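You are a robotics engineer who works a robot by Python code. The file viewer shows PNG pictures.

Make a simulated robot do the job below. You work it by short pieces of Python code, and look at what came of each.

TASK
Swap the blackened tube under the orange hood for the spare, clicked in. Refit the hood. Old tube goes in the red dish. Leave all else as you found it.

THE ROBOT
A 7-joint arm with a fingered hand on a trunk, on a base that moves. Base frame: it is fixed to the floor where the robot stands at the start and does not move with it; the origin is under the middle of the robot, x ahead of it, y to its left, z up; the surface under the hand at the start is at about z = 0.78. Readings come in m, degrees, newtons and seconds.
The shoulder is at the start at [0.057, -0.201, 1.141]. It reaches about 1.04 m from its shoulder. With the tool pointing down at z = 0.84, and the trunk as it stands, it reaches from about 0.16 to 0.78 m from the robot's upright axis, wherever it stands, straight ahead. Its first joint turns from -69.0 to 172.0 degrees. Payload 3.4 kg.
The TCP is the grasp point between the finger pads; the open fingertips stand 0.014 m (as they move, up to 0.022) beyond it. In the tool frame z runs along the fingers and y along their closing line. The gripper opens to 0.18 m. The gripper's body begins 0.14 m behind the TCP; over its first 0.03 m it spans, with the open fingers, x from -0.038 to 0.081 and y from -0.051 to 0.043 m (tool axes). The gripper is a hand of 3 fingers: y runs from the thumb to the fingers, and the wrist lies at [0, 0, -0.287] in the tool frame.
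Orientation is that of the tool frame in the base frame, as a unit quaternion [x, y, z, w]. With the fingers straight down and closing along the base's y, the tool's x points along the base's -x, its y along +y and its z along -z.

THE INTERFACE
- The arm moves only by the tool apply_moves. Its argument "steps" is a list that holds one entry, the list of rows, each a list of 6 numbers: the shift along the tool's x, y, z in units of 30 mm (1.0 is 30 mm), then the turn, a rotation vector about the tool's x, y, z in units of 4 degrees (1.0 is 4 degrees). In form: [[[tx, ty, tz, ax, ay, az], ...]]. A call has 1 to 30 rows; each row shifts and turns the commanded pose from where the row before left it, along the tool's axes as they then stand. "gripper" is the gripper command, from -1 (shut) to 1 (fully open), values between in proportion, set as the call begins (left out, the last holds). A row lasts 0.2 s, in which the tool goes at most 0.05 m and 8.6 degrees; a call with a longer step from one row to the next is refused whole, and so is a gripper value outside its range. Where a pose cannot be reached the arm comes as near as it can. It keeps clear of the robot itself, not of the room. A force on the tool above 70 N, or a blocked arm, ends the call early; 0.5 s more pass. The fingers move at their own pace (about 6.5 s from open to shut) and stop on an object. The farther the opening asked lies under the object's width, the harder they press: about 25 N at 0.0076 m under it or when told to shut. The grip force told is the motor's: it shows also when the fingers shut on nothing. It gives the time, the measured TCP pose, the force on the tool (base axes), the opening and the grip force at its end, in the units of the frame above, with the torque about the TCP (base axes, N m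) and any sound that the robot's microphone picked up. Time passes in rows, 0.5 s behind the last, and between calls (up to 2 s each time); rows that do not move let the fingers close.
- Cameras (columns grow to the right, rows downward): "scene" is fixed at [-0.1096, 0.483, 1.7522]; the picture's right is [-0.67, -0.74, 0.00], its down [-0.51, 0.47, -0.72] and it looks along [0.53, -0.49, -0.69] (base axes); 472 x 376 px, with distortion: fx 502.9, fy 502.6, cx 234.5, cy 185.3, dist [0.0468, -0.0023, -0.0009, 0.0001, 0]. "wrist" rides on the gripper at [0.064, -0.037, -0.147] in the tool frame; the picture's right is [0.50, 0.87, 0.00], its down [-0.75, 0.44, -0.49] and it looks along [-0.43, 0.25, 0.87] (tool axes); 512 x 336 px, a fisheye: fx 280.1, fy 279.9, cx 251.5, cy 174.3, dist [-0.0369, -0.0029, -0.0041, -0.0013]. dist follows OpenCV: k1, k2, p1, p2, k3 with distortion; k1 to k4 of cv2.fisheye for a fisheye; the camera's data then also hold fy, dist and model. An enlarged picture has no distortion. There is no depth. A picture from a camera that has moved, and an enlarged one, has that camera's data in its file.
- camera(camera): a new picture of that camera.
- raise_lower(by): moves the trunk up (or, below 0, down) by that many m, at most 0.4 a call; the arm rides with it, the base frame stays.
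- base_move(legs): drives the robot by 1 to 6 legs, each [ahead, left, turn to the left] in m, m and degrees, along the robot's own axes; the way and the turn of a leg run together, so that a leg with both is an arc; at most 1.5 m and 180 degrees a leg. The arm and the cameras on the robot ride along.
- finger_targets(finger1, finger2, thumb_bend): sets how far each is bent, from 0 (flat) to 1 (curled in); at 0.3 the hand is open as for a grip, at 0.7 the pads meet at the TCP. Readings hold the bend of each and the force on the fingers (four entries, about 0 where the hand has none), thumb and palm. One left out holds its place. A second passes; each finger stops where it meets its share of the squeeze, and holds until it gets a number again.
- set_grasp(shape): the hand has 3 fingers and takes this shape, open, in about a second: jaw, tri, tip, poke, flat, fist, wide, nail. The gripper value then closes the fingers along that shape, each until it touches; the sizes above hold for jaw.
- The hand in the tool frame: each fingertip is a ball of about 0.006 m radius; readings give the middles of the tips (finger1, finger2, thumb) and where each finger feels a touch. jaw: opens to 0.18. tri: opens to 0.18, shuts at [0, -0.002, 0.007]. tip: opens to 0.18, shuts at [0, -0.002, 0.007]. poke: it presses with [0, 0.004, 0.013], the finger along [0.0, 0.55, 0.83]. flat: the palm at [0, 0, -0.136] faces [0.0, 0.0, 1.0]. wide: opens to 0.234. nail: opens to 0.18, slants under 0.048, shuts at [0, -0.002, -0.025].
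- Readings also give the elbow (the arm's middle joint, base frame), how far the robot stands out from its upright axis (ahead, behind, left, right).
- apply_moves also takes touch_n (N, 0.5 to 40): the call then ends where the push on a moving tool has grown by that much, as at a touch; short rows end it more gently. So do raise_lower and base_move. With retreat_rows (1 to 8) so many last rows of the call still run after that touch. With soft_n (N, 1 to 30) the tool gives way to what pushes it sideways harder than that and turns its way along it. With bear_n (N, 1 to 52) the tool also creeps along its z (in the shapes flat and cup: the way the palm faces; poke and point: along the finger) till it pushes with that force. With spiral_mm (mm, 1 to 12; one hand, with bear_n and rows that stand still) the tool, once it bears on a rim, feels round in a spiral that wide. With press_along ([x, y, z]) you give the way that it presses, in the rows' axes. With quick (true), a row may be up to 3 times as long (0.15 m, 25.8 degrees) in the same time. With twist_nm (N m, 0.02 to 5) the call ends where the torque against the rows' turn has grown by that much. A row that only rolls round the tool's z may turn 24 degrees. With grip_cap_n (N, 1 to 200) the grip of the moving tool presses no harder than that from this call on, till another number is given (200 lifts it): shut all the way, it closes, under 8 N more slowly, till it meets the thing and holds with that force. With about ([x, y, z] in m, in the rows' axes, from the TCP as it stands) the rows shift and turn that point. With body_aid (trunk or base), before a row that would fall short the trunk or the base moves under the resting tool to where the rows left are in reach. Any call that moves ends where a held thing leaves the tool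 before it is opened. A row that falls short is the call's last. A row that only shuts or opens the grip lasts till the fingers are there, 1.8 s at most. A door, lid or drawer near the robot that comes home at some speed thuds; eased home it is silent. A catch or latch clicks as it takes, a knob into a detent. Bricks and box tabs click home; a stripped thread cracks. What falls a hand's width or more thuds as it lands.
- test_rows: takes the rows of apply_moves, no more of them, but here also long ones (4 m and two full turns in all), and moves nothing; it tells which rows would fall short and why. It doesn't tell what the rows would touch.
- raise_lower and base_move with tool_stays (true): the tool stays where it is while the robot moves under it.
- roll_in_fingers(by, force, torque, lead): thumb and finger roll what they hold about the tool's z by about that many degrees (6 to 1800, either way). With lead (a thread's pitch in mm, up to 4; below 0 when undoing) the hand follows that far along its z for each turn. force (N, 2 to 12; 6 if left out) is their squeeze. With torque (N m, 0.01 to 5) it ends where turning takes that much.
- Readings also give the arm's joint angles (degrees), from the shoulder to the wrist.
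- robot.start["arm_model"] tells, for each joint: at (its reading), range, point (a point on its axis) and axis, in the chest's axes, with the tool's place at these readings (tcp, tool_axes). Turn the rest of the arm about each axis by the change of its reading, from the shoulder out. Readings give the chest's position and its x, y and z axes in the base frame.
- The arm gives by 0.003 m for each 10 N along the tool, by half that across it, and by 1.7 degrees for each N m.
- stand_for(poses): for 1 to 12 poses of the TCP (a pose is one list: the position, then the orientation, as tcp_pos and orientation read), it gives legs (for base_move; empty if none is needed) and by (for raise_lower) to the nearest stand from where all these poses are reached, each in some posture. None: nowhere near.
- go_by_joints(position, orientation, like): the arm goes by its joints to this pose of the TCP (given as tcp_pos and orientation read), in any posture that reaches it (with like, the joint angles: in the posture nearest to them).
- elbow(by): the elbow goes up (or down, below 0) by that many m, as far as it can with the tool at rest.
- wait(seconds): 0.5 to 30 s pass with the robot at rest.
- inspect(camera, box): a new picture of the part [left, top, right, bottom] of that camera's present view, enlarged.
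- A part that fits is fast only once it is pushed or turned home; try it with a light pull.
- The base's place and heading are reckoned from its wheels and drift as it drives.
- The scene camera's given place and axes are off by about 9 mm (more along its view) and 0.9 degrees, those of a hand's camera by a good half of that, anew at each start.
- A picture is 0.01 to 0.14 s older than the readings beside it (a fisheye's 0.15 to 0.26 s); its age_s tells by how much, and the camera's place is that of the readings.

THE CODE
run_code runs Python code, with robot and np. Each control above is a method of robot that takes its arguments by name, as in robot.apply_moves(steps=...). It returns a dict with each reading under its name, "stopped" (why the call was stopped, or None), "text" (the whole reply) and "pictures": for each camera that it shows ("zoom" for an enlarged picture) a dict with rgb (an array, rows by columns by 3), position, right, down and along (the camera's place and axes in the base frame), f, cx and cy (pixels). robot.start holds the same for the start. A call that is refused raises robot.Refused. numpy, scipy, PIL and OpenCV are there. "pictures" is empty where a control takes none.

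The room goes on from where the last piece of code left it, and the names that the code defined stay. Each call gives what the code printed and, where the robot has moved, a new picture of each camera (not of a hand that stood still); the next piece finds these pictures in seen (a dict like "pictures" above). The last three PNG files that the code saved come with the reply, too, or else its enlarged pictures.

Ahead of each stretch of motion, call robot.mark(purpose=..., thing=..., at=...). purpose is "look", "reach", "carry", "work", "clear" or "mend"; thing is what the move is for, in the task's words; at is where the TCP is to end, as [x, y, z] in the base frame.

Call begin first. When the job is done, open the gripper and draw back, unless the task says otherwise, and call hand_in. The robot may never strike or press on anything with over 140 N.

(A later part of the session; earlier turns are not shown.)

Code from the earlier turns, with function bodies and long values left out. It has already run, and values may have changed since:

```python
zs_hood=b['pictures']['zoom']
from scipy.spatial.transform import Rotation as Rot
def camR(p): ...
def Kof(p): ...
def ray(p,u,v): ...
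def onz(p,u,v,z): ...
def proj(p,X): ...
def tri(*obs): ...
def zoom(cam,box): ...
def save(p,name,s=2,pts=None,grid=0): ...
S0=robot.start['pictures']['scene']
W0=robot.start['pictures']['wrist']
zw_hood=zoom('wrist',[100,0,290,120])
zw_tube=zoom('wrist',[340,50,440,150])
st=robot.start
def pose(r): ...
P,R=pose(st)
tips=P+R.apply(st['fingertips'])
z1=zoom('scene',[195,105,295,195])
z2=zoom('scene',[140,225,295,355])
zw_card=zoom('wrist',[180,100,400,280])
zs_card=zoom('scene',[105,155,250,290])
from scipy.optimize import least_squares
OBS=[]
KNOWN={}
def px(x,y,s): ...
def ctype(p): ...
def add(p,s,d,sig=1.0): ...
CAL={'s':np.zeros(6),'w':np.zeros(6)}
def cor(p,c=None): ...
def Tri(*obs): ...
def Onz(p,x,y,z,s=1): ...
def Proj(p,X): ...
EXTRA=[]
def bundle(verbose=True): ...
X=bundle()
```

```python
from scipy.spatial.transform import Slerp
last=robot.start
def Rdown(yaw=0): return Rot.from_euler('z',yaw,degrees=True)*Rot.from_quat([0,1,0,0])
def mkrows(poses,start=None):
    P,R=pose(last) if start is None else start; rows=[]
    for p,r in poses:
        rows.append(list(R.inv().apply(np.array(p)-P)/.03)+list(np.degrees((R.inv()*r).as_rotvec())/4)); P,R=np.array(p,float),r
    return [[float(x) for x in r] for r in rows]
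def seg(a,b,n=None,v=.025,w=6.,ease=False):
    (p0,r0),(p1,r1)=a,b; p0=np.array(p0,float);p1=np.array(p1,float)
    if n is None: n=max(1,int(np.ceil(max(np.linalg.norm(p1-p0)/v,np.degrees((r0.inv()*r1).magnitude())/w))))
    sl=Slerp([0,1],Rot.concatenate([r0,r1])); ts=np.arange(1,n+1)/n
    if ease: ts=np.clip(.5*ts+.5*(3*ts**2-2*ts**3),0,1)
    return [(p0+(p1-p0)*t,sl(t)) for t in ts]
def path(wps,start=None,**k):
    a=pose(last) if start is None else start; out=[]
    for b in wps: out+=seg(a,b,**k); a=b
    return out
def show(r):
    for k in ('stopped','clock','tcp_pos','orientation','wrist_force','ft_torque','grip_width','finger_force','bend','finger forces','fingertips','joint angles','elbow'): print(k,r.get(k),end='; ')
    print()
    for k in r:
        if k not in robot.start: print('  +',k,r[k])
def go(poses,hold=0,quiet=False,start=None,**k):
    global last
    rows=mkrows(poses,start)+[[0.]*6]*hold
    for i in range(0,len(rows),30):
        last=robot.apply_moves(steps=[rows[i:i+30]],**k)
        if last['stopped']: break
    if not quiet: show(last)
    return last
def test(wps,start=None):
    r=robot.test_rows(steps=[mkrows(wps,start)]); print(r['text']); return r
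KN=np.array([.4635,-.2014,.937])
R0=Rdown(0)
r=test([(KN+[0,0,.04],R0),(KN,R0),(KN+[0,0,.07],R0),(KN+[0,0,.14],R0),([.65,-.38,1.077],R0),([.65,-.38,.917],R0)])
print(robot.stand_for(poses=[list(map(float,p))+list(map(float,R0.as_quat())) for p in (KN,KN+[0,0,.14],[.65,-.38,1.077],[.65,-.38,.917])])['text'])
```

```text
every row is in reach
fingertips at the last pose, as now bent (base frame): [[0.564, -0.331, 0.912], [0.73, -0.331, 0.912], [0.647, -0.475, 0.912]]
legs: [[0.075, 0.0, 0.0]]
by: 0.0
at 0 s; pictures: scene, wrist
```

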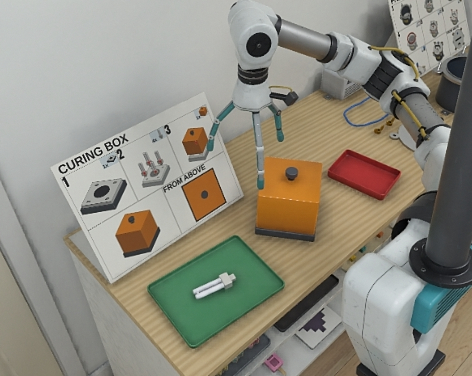

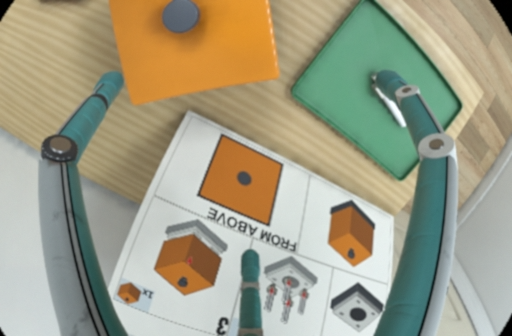

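```python
def G(w): return float(np.clip(w/.09-1,-1,1))
robot.mark(purpose='reach',thing='orange hood',at=[float(x) for x in KN])
r=go(seg(pose(last),(KN+[0,0,.035],R0),n=16,ease=True),gripper=G(.056))
print(r['text'])
```

```text
stopped None; clock 4.5; tcp_pos [0.4615, -0.1996, 0.9731]; orientation [-0.001, 1.0, 0.001, 0.0]; wrist_force [0.5, 0.5, -0.1]; ft_torque [-0.02, 0.01, 0.05]; grip_width 0.0538; finger_force 0.0; bend [0.58, 0.58, 0.58]; finger forces [0.1, 0.0, 0.0, 0.0, 0.0, 0.1]; fingertips [[0.0292, 0.0171, 0.0078], [-0.0294, 0.0169, 0.0083], [-0.0004, -0.0336, 0.0078]]; joint angles [106.9, 56.0, -83.1, 111.0, -79.5, 102.0, 146.4]; elbow [0.2966, -0.5039, 1.1848]; 
  + joints allow a turn about the tool's z of [20.0, -320.0]
clock: 4.5
tcp_pos: [0.4615, -0.1996, 0.9731]
orientation: [-0.001, 1.0, 0.001, 0.0]
wrist_force: [0.5, 0.5, -0.1]
ft_torque: [-0.02, 0.01, 0.05]
grip_width: 0.0538
finger_force: 0.0
shape: jaw
bend: [0.58, 0.58, 0.58]
finger forces: [0.1, 0.0, 0.0, 0.0, 0.0, 0.1]
fingertips: [[0.0292, 0.0171, 0.0078], [-0.0294, 0.0169, 0.0083], [-0.0004, -0.0336, 0.0078]]
joint angles: [106.9, 56.0, -83.1, 111.0, -79.5, 102.0, 146.4]
elbow: [0.2966, -0.5039, 1.1848]
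joints allow a turn about the tool's z of: [20.0, -320.0]
trunk travel left (down, up): [-0.249, 0.293]
robot x, y, heading: [0.002, -0.0009, -0.1]
stands out: [0.569, 0.255, 0.237, 0.583]
chest position: [0.0418, -0.0057, 1.1416]
chest axes: [[0.9916, 0.0006, -0.1292], [0.0, 1.0, 0.0046], [0.1292, -0.0046, 0.9916]]
at 4 s; pictures: scene, wrist
```

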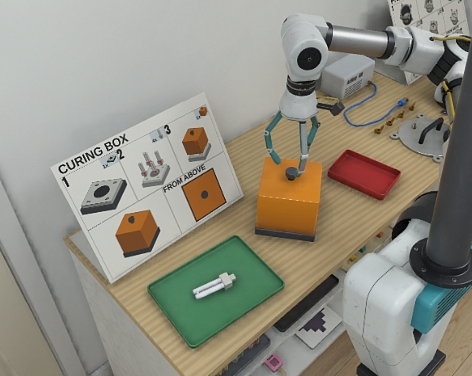

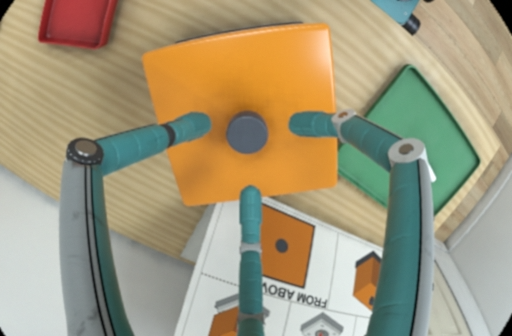

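```python
r1=last; P,R=pose(last); tips1=P+R.apply(last['fingertips'])
W1=seen['wrist'];S1=seen['scene']
zw1=zoom('wrist',[135,15,345,215]); save(zw1,'a.png',2,Proj(zw1,list(tips1)+[X[k] for k in ('knob','hA','hB','hC','hD')]))
zw1b=zoom('wrist',[190,100,330,290]); save(zw1b,'b.png',2,Proj(zw1b,list(tips1)))
zs1=zoom('scene',[255,135,330,195]); save(zs1,'c.png',2,Proj(zs1,tips1))
print(Proj(zw1,list(tips1)+[X[k] for k in ('knob','hA','hB','hC','hD')])*2+.5)
print(Proj(zw1b,list(tips1)+[X[k] for k in ('knob','c2','c3','cc','c6','c8')])*2+.5)
print(Proj(zs1,tips1)*2+.5)
rr=robot.camera(camera='wrist'); print(rr['text'])
```

```text
[[776.6648 619.8904]
 [576.6527 904.7468]
 [376.2229 623.5548]
 [562.3789 672.7927]
 [306.0843 958.711 ]
 [927.0342 879.4192]
 [931.7729 124.8394]
 [ 65.0379 276.6992]]
[[ 713.4225  142.614 ]
 [ 464.1887  497.5716]
 [ 214.4345  147.1802]
 [ 446.4023  208.5352]
 [ 790.1638  660.9767]
 [ 748.7737 1012.3909]
 [ 617.8998  761.8098]
 [ 917.4771  703.1522]
 [ 890.1208 1154.3076]]
[[525.6171 488.641 ]
 [297.5474 330.7805]
 [596.0097 287.7831]]
taken
at 4 s; pictures: a.png, b.png, c.png
```

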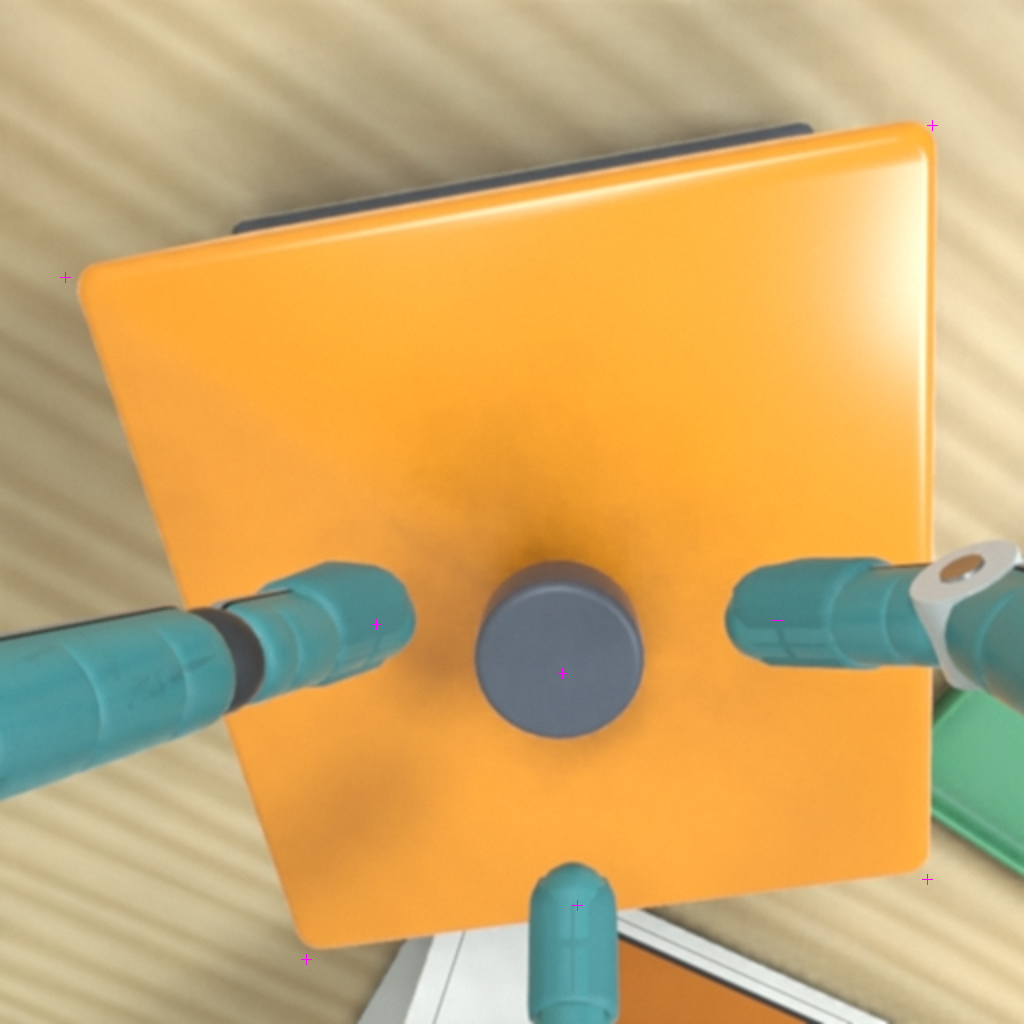

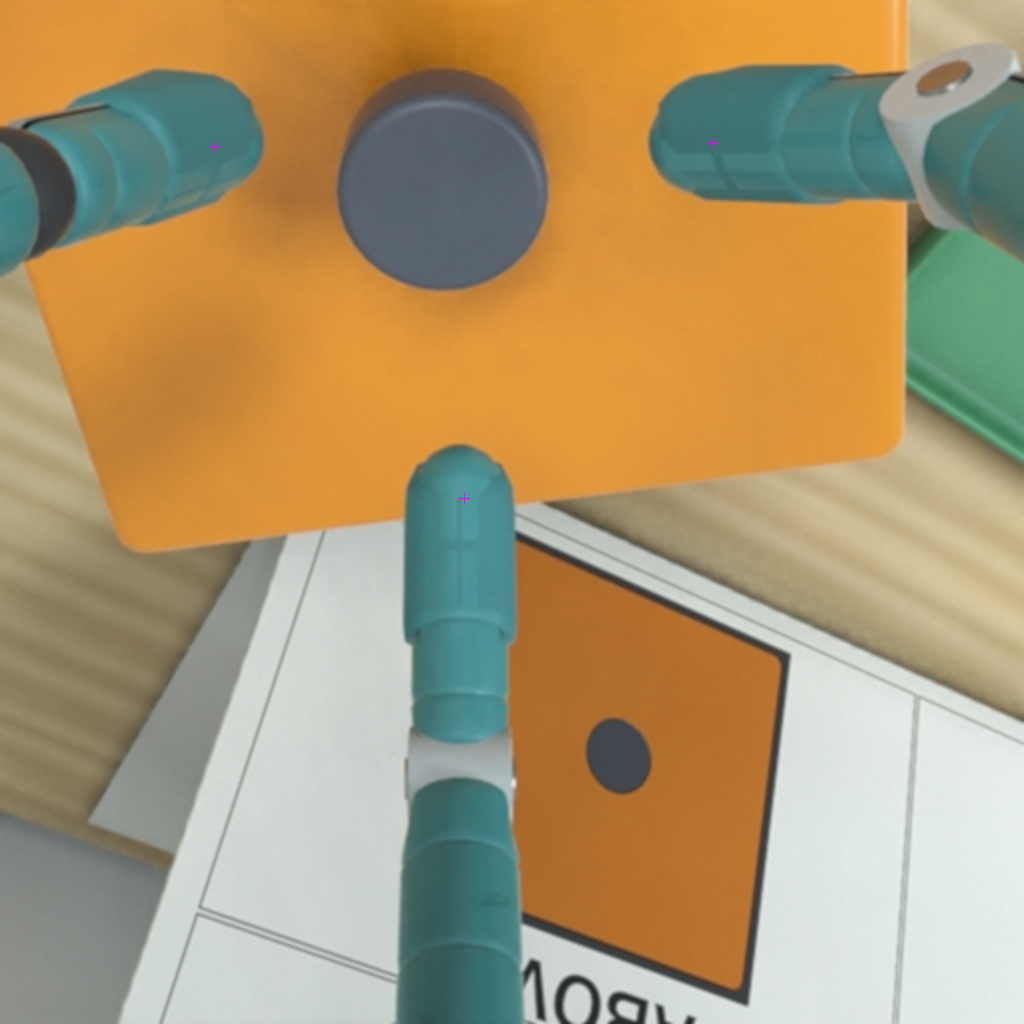

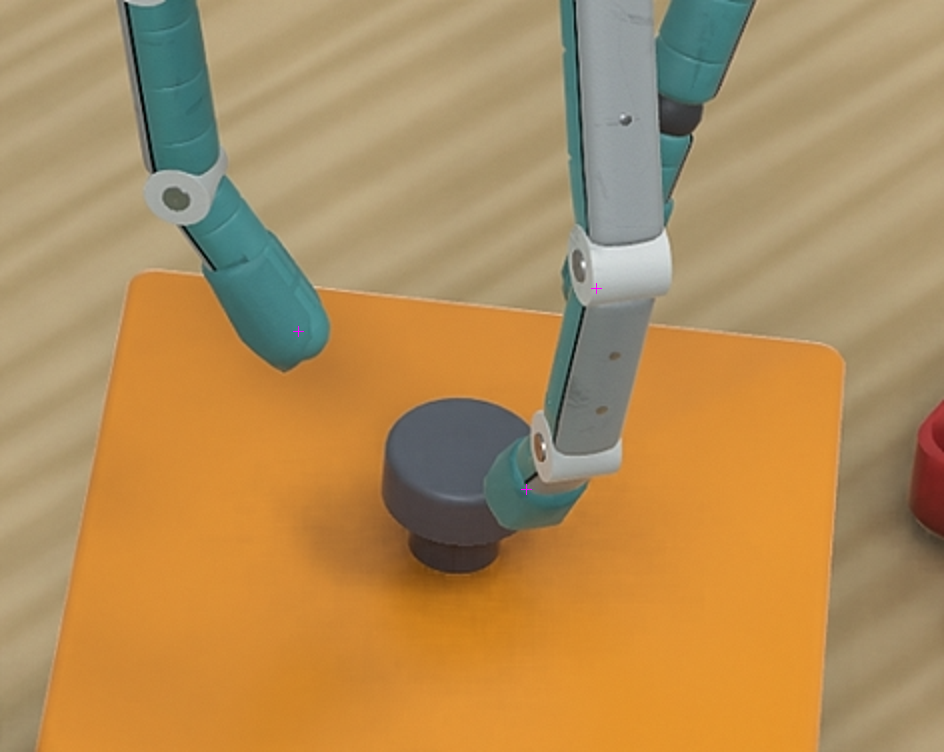

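```python
for i,n in enumerate(['f1','f2','th']): KNOWN[n+'_1']=(tips1[i],0.0007)
add(zw1b,2,{'f1_1':(700,143),'f2_1':(459,491),'th_1':(215,138)},2.5)
add(zs1,2,{'f1_1':(518,490),'f2_1':(297,331)},2)
add(zw1b,2,{'knob':(443,194),'c2':(791,654),'c3':(749,1006),'cc':(618,756),'c6':(917,697)},.7)
add(zw1,2,{'hA':(304,952),'hB':(929,868),'hC':(936,122),'hD':(73,273)},2)
X=bundle()
for a_,b_ in ('AB','BC','CD','DA'):
    d=X['h'+b_]-X['h'+a_]; print(np.linalg.norm(d),np.degrees(np.arctan2(d[1],d[0])))
print(np.mean([X['h'+k] for k in 'ABCD'],0))
# knob profile from the scene view
k=X['knob']; e=np.array([-.74,.67,0]); e=(cor(S0)['position']-k)*[1,1,0]; e/=np.linalg.norm(e)
for dz in (0,.008,.010,.012,.014,.016): print(dz,Proj(zs_hood,k+e*.015-[0,0,dz])*3+1)
for dz in (.022,.024,.026,.028,.03): print(dz,Proj(zs_hood,k+e*.009-[0,0,dz])*3+1)
```

```text
s [-0.385  -0.5667 -0.4289] [-0.0056 -0.0007 -0.0083] sd [0.1895 0.1994 0.18  ] [0.0041 0.0038 0.0034]
w [-0.6266 -0.1295  0.4054] [ 0.0007  0.0018 -0.0037] sd [0.2224 0.2634 0.101 ] [0.001  0.0008 0.0009]
c1 [ 0.598  -0.1093  0.7926] sd [0.0014 0.001  0.0021] [[0.0, -0.1], [-0.1, -0.0]]
c10 [ 0.6602 -0.0229  0.9036] sd [0.0012 0.0009 0.0016] [[0.2, -0.3], [-0.2, -0.8]]
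c11 [0.6412 0.0955 0.8742] sd [0.0013 0.0011 0.0017] [[0.0, -0.0], [-0.0, -0.0]]
c12 [0.6359 0.1959 0.8659] sd [0.0015 0.0013 0.002 ] [[-0.0, 0.2], [0.1, 0.1]]
c13 [0.6515 0.1546 0.8939] sd [0.0014 0.0012 0.0018] [[-0.1, 0.4], [0.3, 0.4]]
c2 [ 0.596  -0.0054  0.7931] sd [0.0014 0.001  0.0017] [[0.3, -0.6], [0.0, 0.2], [-0.3, 0.6]]
c3 [ 0.6475 -0.0045  0.8832] sd [0.0011 0.0009 0.0015] [[0.1, -0.2], [0.1, 0.2], [-0.2, 0.2]]
c4 [ 0.6495 -0.1085  0.8828] sd [0.0014 0.0008 0.0018] [[0.0, -0.0], [-0.0, -0.1]]
c5 [ 0.596  -0.1583  0.7881] sd [0.0015 0.0012 0.0022] [[0.1, 0.3], [0.4, 0.0]]
c6 [0.5933 0.0441 0.7883] sd [0.0014 0.0011 0.0018] [[-0.1, -0.5], [-0.1, 0.1], [-0.0, 0.4]]
c7 [0.5903 0.2457 0.7882] sd [0.0018 0.0014 0.0022] [[0.0, -0.3], [-0.2, -0.1]]
c8 [0.6571 0.0444 0.9032] sd [0.0012 0.001  0.0016] [[-0.1, 0.2], [0.1, 0.2]]
c9 [0.6586 0.1125 0.9037] sd [0.0013 0.0011 0.0016] [[-0.0, -0.3], [-0.2, -0.2]]
cc [ 0.623  -0.0569  0.8377] sd [0.0012 0.0009 0.0016] [[0.2, 0.0], [0.1, 0.1], [-0.2, 0.1]]
f1_0 [ 0.4288 -0.0617  1.0057] sd [0.0007 0.0008 0.0009] [[-1.2, -0.9], [-7.9, -5.2]]
f1_1 [ 0.4327 -0.1824  0.9649] sd [0.0005 0.0005 0.0006] [[1.8, -1.4], [0.2, -2.2]]
f2_0 [ 0.5966 -0.0622  1.0066] sd [0.0008 0.0008 0.0009] [[0.7, -0.3], [1.1, -1.5]]
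f2_1 [ 0.4909 -0.1829  0.9648] sd [0.0005 0.0005 0.0006] [[1.1, -1.0], [-0.9, -0.9]]
hA [ 0.563  -0.2133  0.9164] sd [0.0011 0.0009 0.0013] [[0.2, 0.4], [1.1, -1.0], [0.4, 0.0]]
hB [ 0.4747 -0.1019  0.9165] sd [0.0009 0.0008 0.0012] [[0.3, -1.6], [-0.7, 0.4], [-0.6, 1.5]]
hC [ 0.3626 -0.1898  0.9167] sd [0.0008 0.0008 0.0012] [[-1.4, 0.4], [-0.3, -0.6]]
hD [ 0.4508 -0.3017  0.9166] sd [0.0009 0.0009 0.0013] [[-0.8, 0.4], [-0.2, -0.3]]
knob [ 0.4625 -0.2018  0.9417] sd [0.0006 0.0005 0.0009] [[-0.2, -0.0], [0.3, 0.5], [0.1, 0.3]]
th_0 [ 0.5129 -0.208   1.0061] sd [0.0008 0.0009 0.0009] [[-0.1, 0.2], [6.1, 0.3]]
th_1 [ 0.4615 -0.2334  0.9651] sd [0.0006 0.0005 0.0007] [[-0.1, 1.5]]
0.14222453489905879 128.42220496461806
0.14244425322331955 -141.87751462007148
0.1424615196609627 -51.74398752493008
0.14285650552956294 38.2181771916628
[ 0.4628 -0.2017  0.9166]
0 [[724.8647 340.1385]]
0.008 [[721.942  367.7649]]
0.01 [[721.2155 374.6314]]
0.012 [[720.4908 381.482 ]]
0.014 [[719.7677 388.3168]]
0.016 [[719.0463 395.1357]]
0.022 [[718.9229 396.3018]]
0.024 [[718.2083 403.0565]]
0.026 [[717.4953 409.7957]]
0.028 [[716.784  416.5194]]
0.03 [[716.0743 423.2278]]
at 4 s; pictures: none, as the robot has not moved
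```

```python
KN=np.array([.4626,-.2018,.942])
robot.mark(purpose='reach',thing='orange hood',at=[float(x) for x in KN])
r=go(seg(pose(last),(KN,R0),n=5,ease=True),gripper=G(.046))
```

```text
stopped None; clock 5.9; tcp_pos [0.4616, -0.203, 0.9426]; orientation [-0.001, 1.0, 0.001, 0.0]; wrist_force [-0.1, 0.5, 0.4]; ft_torque [0.01, -0.01, 0.01]; grip_width 0.0462; finger_force 0.0; bend [0.6, 0.6, 0.6]; finger forces [0.1, 0.0, 0.0, 0.1, 0.0, 0.0]; fingertips [[0.0246, 0.0139, 0.0077], [-0.025, 0.0141, 0.0075], [0.0, -0.0282, 0.0062]]; joint angles [104.1, 57.0, -84.1, 112.2, -82.2, 99.4, 146.0]; elbow [0.2926, -0.506, 1.1735]; 
  + joints allow a turn about the tool's z of [20.0, -310.0]
at 6 s; pictures: scene, wrist
```

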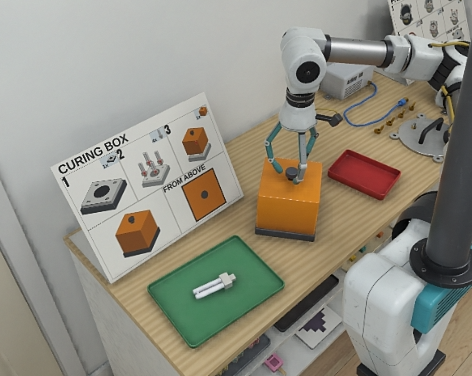

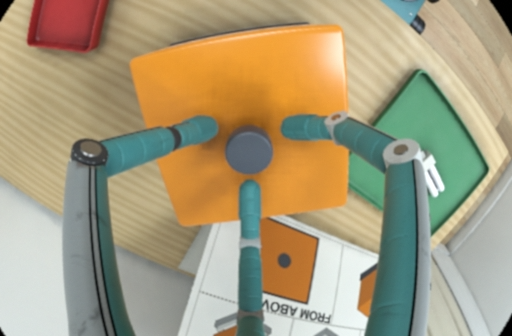

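```python
r2=last; zw2=zoom('wrist',[120,10,360,240])
r=go([(KN+[0,0,-.0004],R0)],hold=4,gripper=-1,grip_cap_n=25)
r3=last; zw3=zoom('wrist',[120,10,360,240]); zs3=zoom('scene',[240,145,340,245])
save(zw2,'a.png',1);save(zw3,'b.png',1);save(zs3,'c.png',2)
```

```text
stopped None; clock 7.6; tcp_pos [0.4627, -0.2014, 0.9424]; orientation [0.002, 1.0, -0.002, -0.003]; wrist_force [-1.1, -1.7, 0.0]; ft_torque [0.06, -0.02, 0.01]; grip_width 0.0281; finger_force 24.9; bend [0.65, 0.65, 0.64]; finger forces [22.0, 22.9, 0.1, 0.0, 24.7, 0.1]; fingertips [[0.0157, 0.0091, 0.0057], [-0.015, 0.0095, 0.0057], [0.0004, -0.0167, 0.0061]]; joint angles [104.1, 56.5, -84.2, 111.9, -82.4, 99.6, 146.6]; elbow [0.294, -0.5045, 1.1719]; 
  + mean force [-0.26, -0.76, 0.04]
  + touch [[0.012, 0.0086, 0.0061], [-0.0135, 0.0081, 0.0056], [-0.0001, -0.0136, 0.0061]]
  + joints allow a turn about the tool's z of [20.0, -310.0]
at 8 s; pictures: scene, wrist, a.png, b.png, c.png
```

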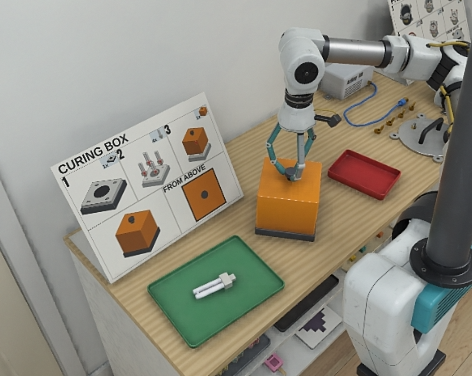

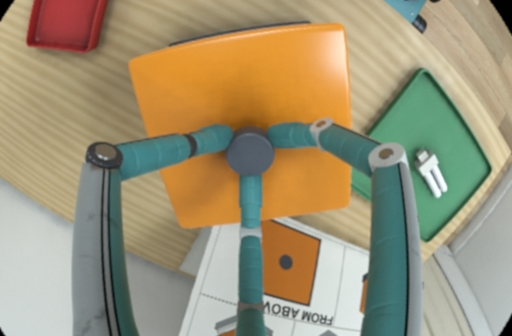

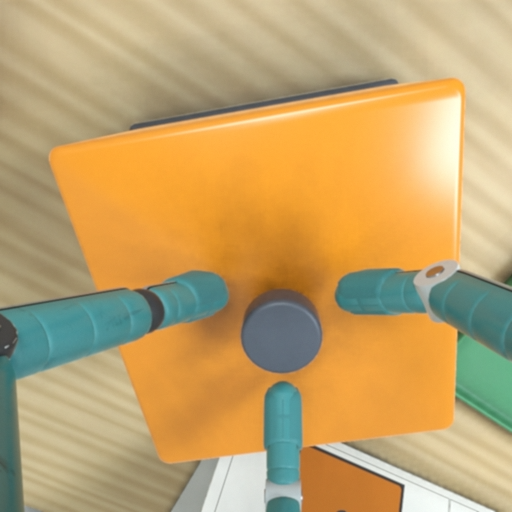

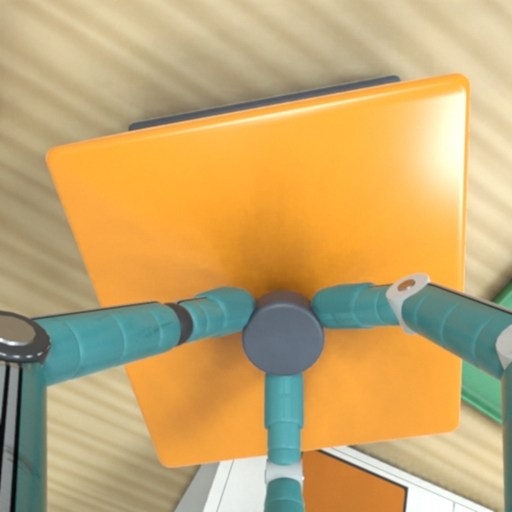

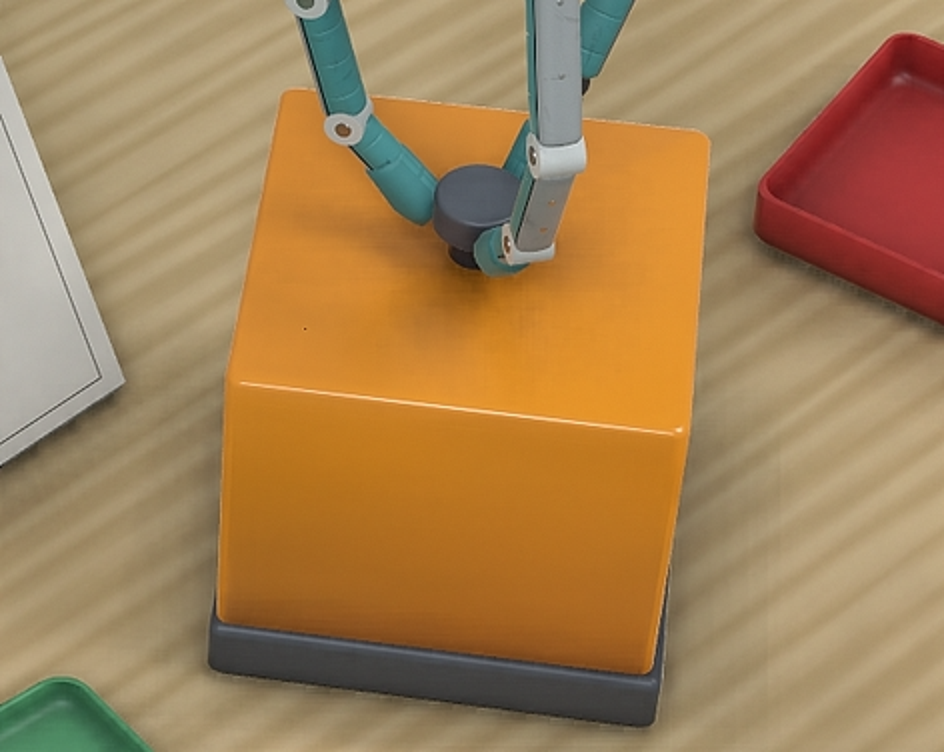

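```python
zw3_tube=zoom('wrist',[400,140,460,205])
robot.mark(purpose='carry',thing='orange hood',at=[.4626,-.2018,1.077])
r=go(seg(pose(last),(KN+[0,0,.02],R0),n=4),touch_n=15)
if not r['stopped']:
    r=go(seg(pose(last),(KN+[0,0,.135],R0),n=9,ease=True))
zs4=zoom('scene',[240,145,340,245]);save(zs4,'a.png',3);save(zw3_tube,'b.png',2)
zw4=zoom('wrist',[120,10,360,240]);save(zw4,'c.png',1)
```

```text
stopped None; clock 8.9; tcp_pos [0.464, -0.2021, 0.9608]; orientation [0.002, 1.0, -0.003, -0.003]; wrist_force [-0.3, 0.0, -2.3]; ft_torque [-0.01, -0.01, -0.01]; grip_width 0.028; finger_force 25.0; bend [0.65, 0.65, 0.64]; finger forces [22.2, 23.0, 0.1, 0.0, 24.3, 0.0]; fingertips [[0.0157, 0.0091, 0.0057], [-0.015, 0.0095, 0.0057], [0.0004, -0.0167, 0.0061]]; joint angles [105.5, 56.1, -83.1, 111.3, -80.9, 101.5, 146.6]; elbow [0.2937, -0.5024, 1.1785]; 
  + touch [[0.0121, 0.0085, 0.0058], [-0.0122, 0.0082, 0.0054], [0.0003, -0.014, 0.0062]]
  + joints allow a turn about the tool's z of [20.0, -310.0]
stopped None; clock 11.1; tcp_pos [0.4607, -0.2015, 1.0779]; orientation [-0.002, 1.0, 0.001, 0.004]; wrist_force [0.7, 0.8, -1.8]; ft_torque [-0.01, 0.01, 0.0]; grip_width 0.028; finger_force 25.2; bend [0.65, 0.65, 0.64]; finger forces [21.7, 23.6, 0.0, 0.0, 24.1, 0.1]; fingertips [[0.0147, 0.0101, 0.0059], [-0.0161, 0.0089, 0.0059], [0.0004, -0.0167, 0.0061]]; joint angles [124.8, 53.3, -91.3, 104.2, -68.8, 105.7, 143.4]; elbow [0.2839, -0.4905, 1.2618]; 
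  + touch [[0.0116, 0.0081, 0.0058], [-0.0126, 0.0075, 0.0061], [-0.0001, -0.0138, 0.0064]]
  + joints allow a turn about the tool's z of [30.0, -310.0]
at 11 s; pictures: scene, wrist, a.png, b.png, c.png
```

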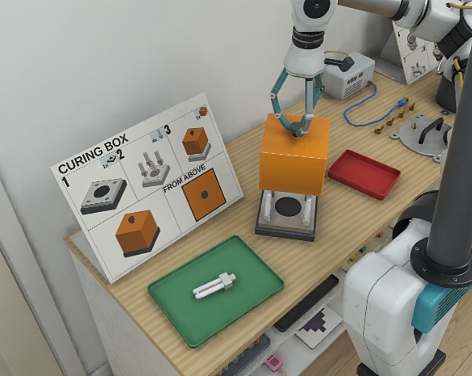

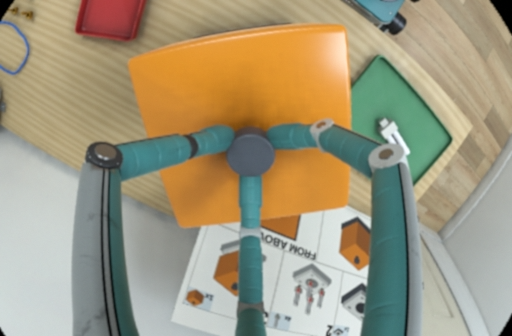

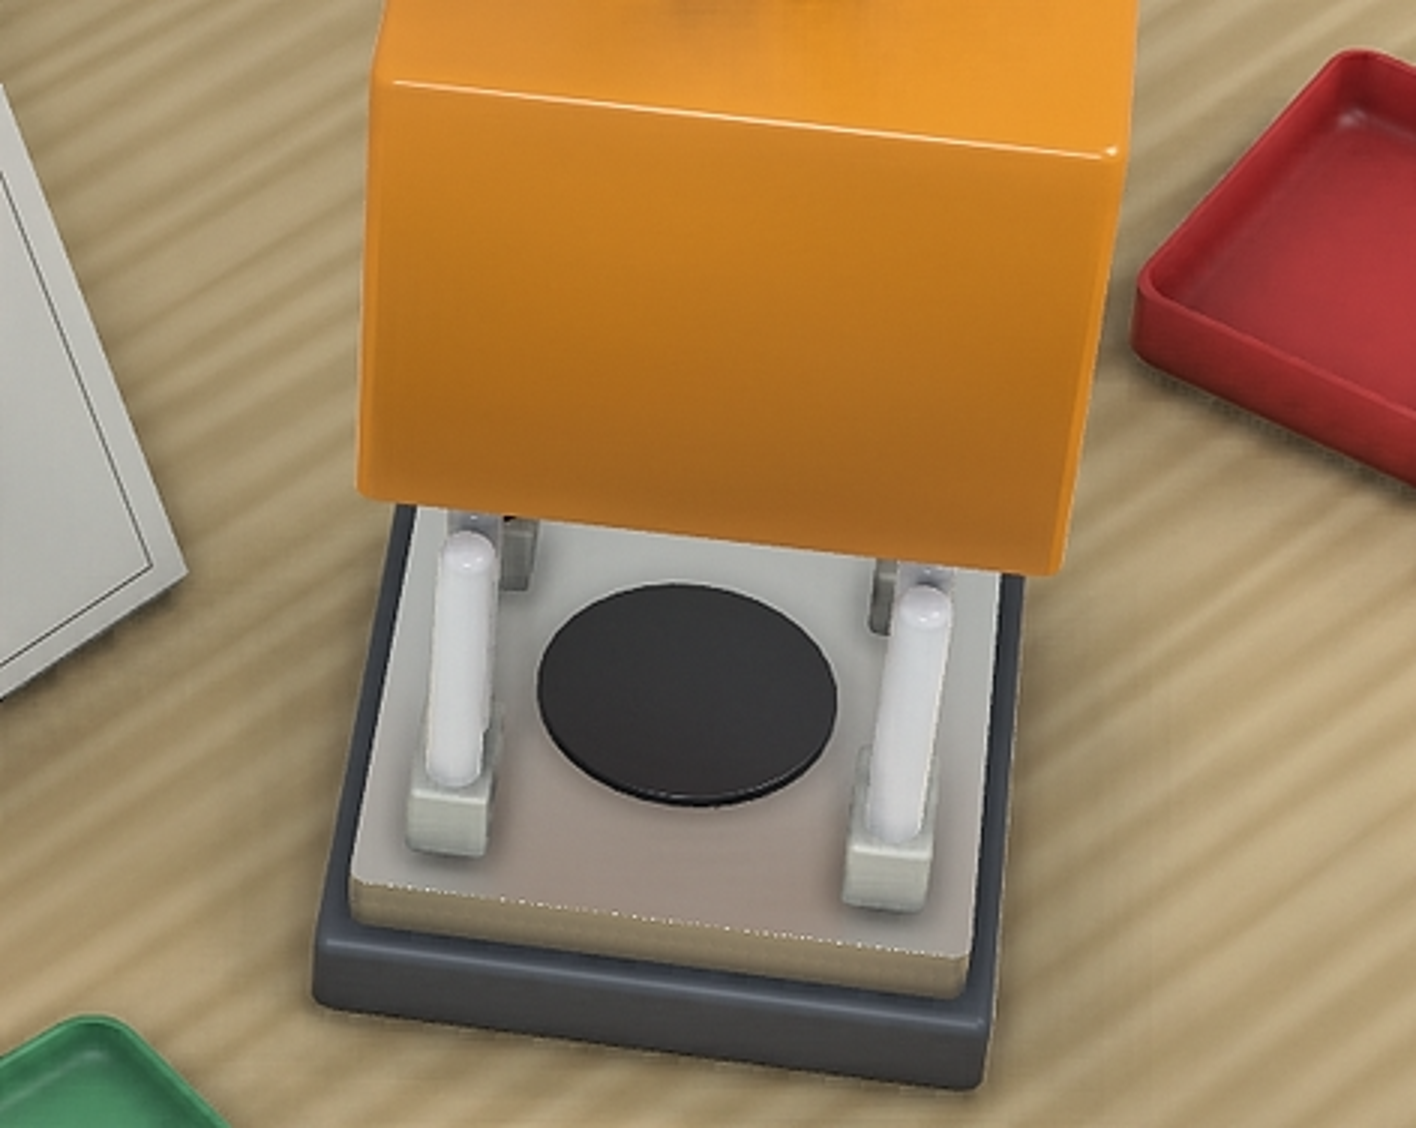

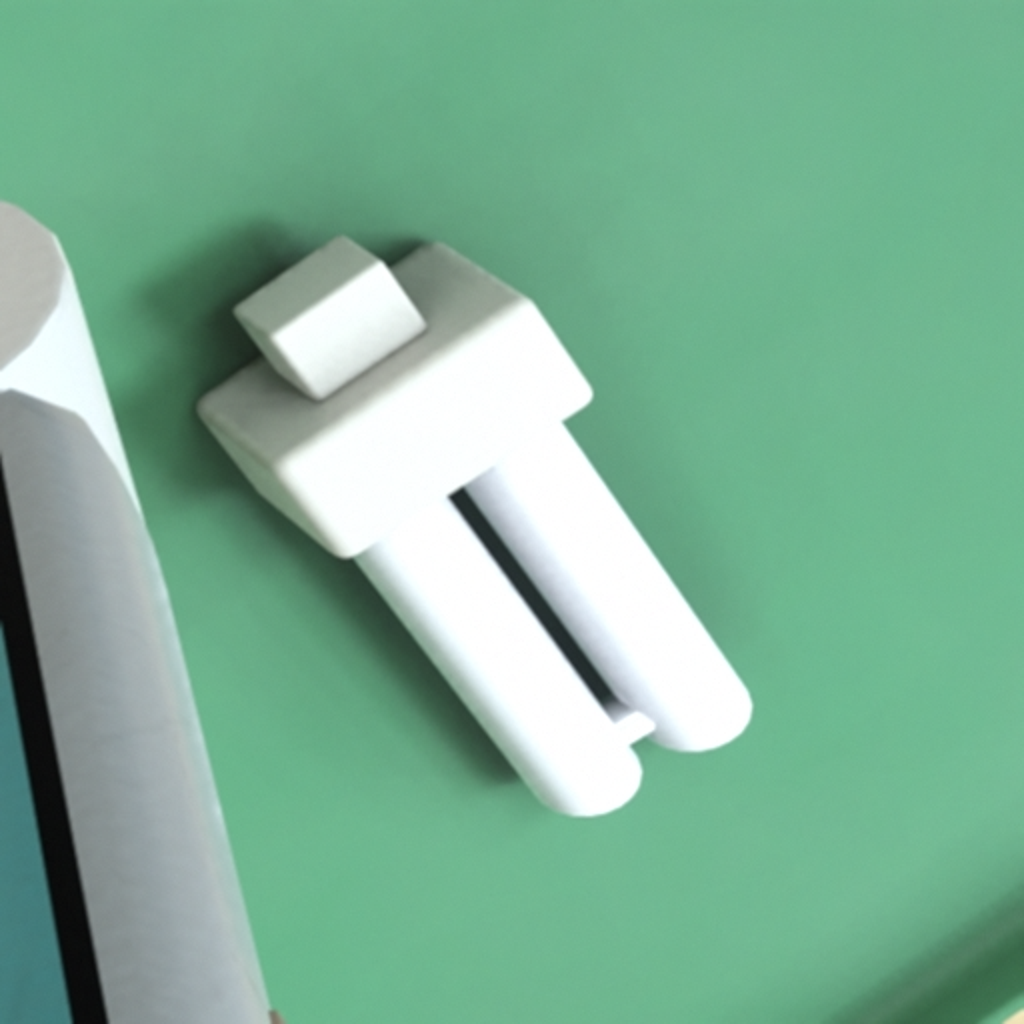

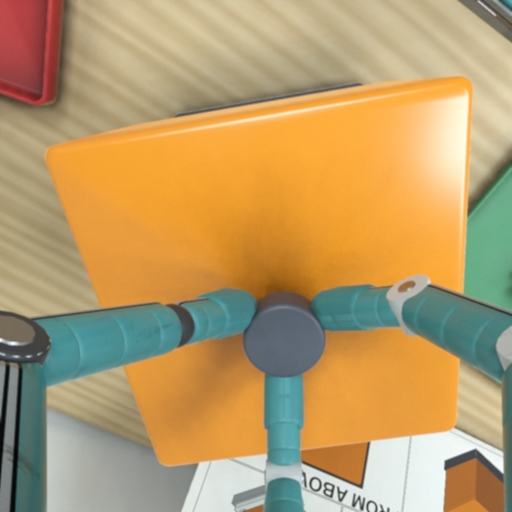

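```python
from scipy.ndimage import gaussian_filter1d
def flow(wps,start=None,v=.025,w=6.,blend=1.0,n=None):
    # polyline through wps with rounded corners and eased ends
    a=pose(last) if start is None else start; W=[a]+list(wps)
    Ps=np.array([np.array(p,float) for p,_ in W]); Q=np.array([r.as_quat() for _,r in W])
    for i in range(1,len(Q)):
        if Q[i]@Q[i-1]<0: Q[i]*=-1
    T=np.concatenate([[0],np.cumsum([max(np.linalg.norm(Ps[i+1]-Ps[i])/v,np.degrees((W[i][1].inv()*W[i+1][1]).magnitude())/w,1e-3) for i in range(len(W)-1)])])
    t=np.linspace(0,T[-1],600); p=np.array([np.interp(t,T,Ps[:,k]) for k in range(3)]).T
    q=Slerp(T,Rot.from_quat(Q))(t).as_quat()
    for i in range(1,len(q)):
        if q[i]@q[i-1]<0: q[i]*=-1
    Y=np.hstack([p,q]); Ye=np.vstack([2*Y[0]-Y[:0:-1],Y,2*Y[-1]-Y[-2::-1]])
    Y=gaussian_filter1d(Ye,blend/(t[1]-t[0]),axis=0)[599:1199]
    n=n or int(np.ceil(T[-1]*1.2)); s=np.arange(1,n+1)/n; s=.6*s+.4*(3*s**2-2*s**3)
    Z=np.array([np.interp(s*T[-1],t,Y[:,k]) for k in range(7)]).T
    return [(z[:3],Rot.from_quat(z[3:])) for z in Z]
PARK=np.array([.645,-.39,.922])
robot.mark(purpose='carry',thing='orange hood',at=[float(x) for x in PARK])
r=go(flow([([.62,-.365,1.075],R0),(PARK+[0,0,.08],R0),(PARK+[0,0,.014],R0)],v=.028))
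if not r['stopped']:
    r=go(seg(pose(last),(PARK+[0,0,-.008],R0),n=9),touch_n=2.0)
print(r['text'])
```

```text
stopped None; clock 15.2; tcp_pos [0.6455, -0.3906, 0.935]; orientation [0.002, 1.0, 0.002, 0.001]; wrist_force [0.5, 0.1, -3.5]; ft_torque [-0.01, -0.01, -0.02]; grip_width 0.0276; finger_force 25.5; bend [0.65, 0.65, 0.64]; finger forces [21.4, 22.3, 0.0, 0.1, 24.0, 0.0]; fingertips [[0.015, 0.0084, 0.0058], [-0.015, 0.0094, 0.007], [0.0004, -0.0167, 0.0061]]; joint angles [109.3, 54.4, -96.9, 67.2, -84.8, 95.2, 102.9]; elbow [0.3009, -0.4969, 1.1904]; 
  + touch [[0.0121, 0.0081, 0.0062], [-0.0134, 0.0075, 0.0064], [0.0004, -0.0144, 0.0063]]
  + joints allow a turn about the tool's z of [70.0, -270.0]
stopped stopped in row 9: the force on the tool changed by as much as was asked; the commanded pose now lies on the row's line, as far along as the tool got; clock 17.7; tcp_pos [0.6446, -0.3898, 0.917]; orientation [-0.002, 1.0, 0.0, -0.002]; wrist_force [0.6, 0.3, -2.1]; ft_torque [0.01, -0.01, 0.01]; grip_width 0.0283; finger_force 25.1; bend [0.65, 0.65, 0.64]; finger forces [21.5, 24.2, 0.0, 0.0, 24.4, 0.0]; fingertips [[0.015, 0.0084, 0.0058], [-0.0162, 0.0087, 0.0066], [-0.0005, -0.0185, 0.0061]]; joint angles [107.8, 54.4, -97.1, 67.6, -85.2, 94.0, 102.8]; elbow [0.305, -0.4943, 1.1868]; 
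  + touch [[0.0121, 0.0079, 0.0058], [-0.0133, 0.0071, 0.0058], [-0.0004, -0.0153, 0.0061]]
  + joints allow a turn about the tool's z of [70.0, -270.0]
  + stopped in row 9 the force on the tool changed by as much as was asked; the commanded pose now lies on the row's line, as far along as the tool got
clock: 17.7
tcp_pos: [0.6446, -0.3898, 0.917]
orientation: [-0.002, 1.0, 0.0, -0.002]
wrist_force: [0.6, 0.3, -2.1]
ft_torque: [0.01, -0.01, 0.01]
grip_width: 0.0283
finger_force: 25.1
shape: jaw
bend: [0.65, 0.65, 0.64]
finger forces: [21.5, 24.2, 0.0, 0.0, 24.4, 0.0]
fingertips: [[0.015, 0.0084, 0.0058], [-0.0162, 0.0087, 0.0066], [-0.0005, -0.0185, 0.0061]]
touch: [[0.0121, 0.0079, 0.0058], [-0.0133, 0.0071, 0.0058], [-0.0004, -0.0153, 0.0061]]
joint angles: [107.8, 54.4, -97.1, 67.6, -85.2, 94.0, 102.8]
elbow: [0.305, -0.4943, 1.1868]
joints allow a turn about the tool's z of: [70.0, -270.0]
trunk travel left (down, up): [-0.25, 0.292]
robot x, y, heading: [0.002, -0.0009, -0.1]
stands out: [0.709, 0.255, 0.237, 0.573]
chest position: [0.0412, -0.0069, 1.1444]
chest axes: [[0.9918, 0.0007, -0.1278], [0.0, 1.0, 0.0057], [0.1278, -0.0056, 0.9918]]
stopped in row 9: the force on the tool changed by as much as was asked; the commanded pose now lies on the row's line, as far along as the tool got
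at 18 s; pictures: scene, wrist
```

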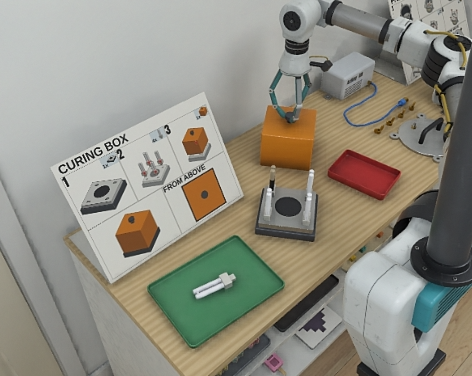

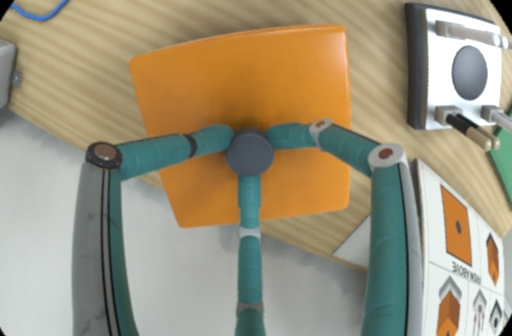

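```python
r5=last
zs5=zoom('scene',[245,150,335,245]);save(zs5,'a.png',3)
zw5=zoom('wrist',[400,0,512,160]);save(zw5,'b.png',2)
zw5b=zoom('wrist',[425,90,505,160]);save(zw5b,'c.png',2)
```

```text
at 18 s; pictures: a.png, b.png, c.png
```

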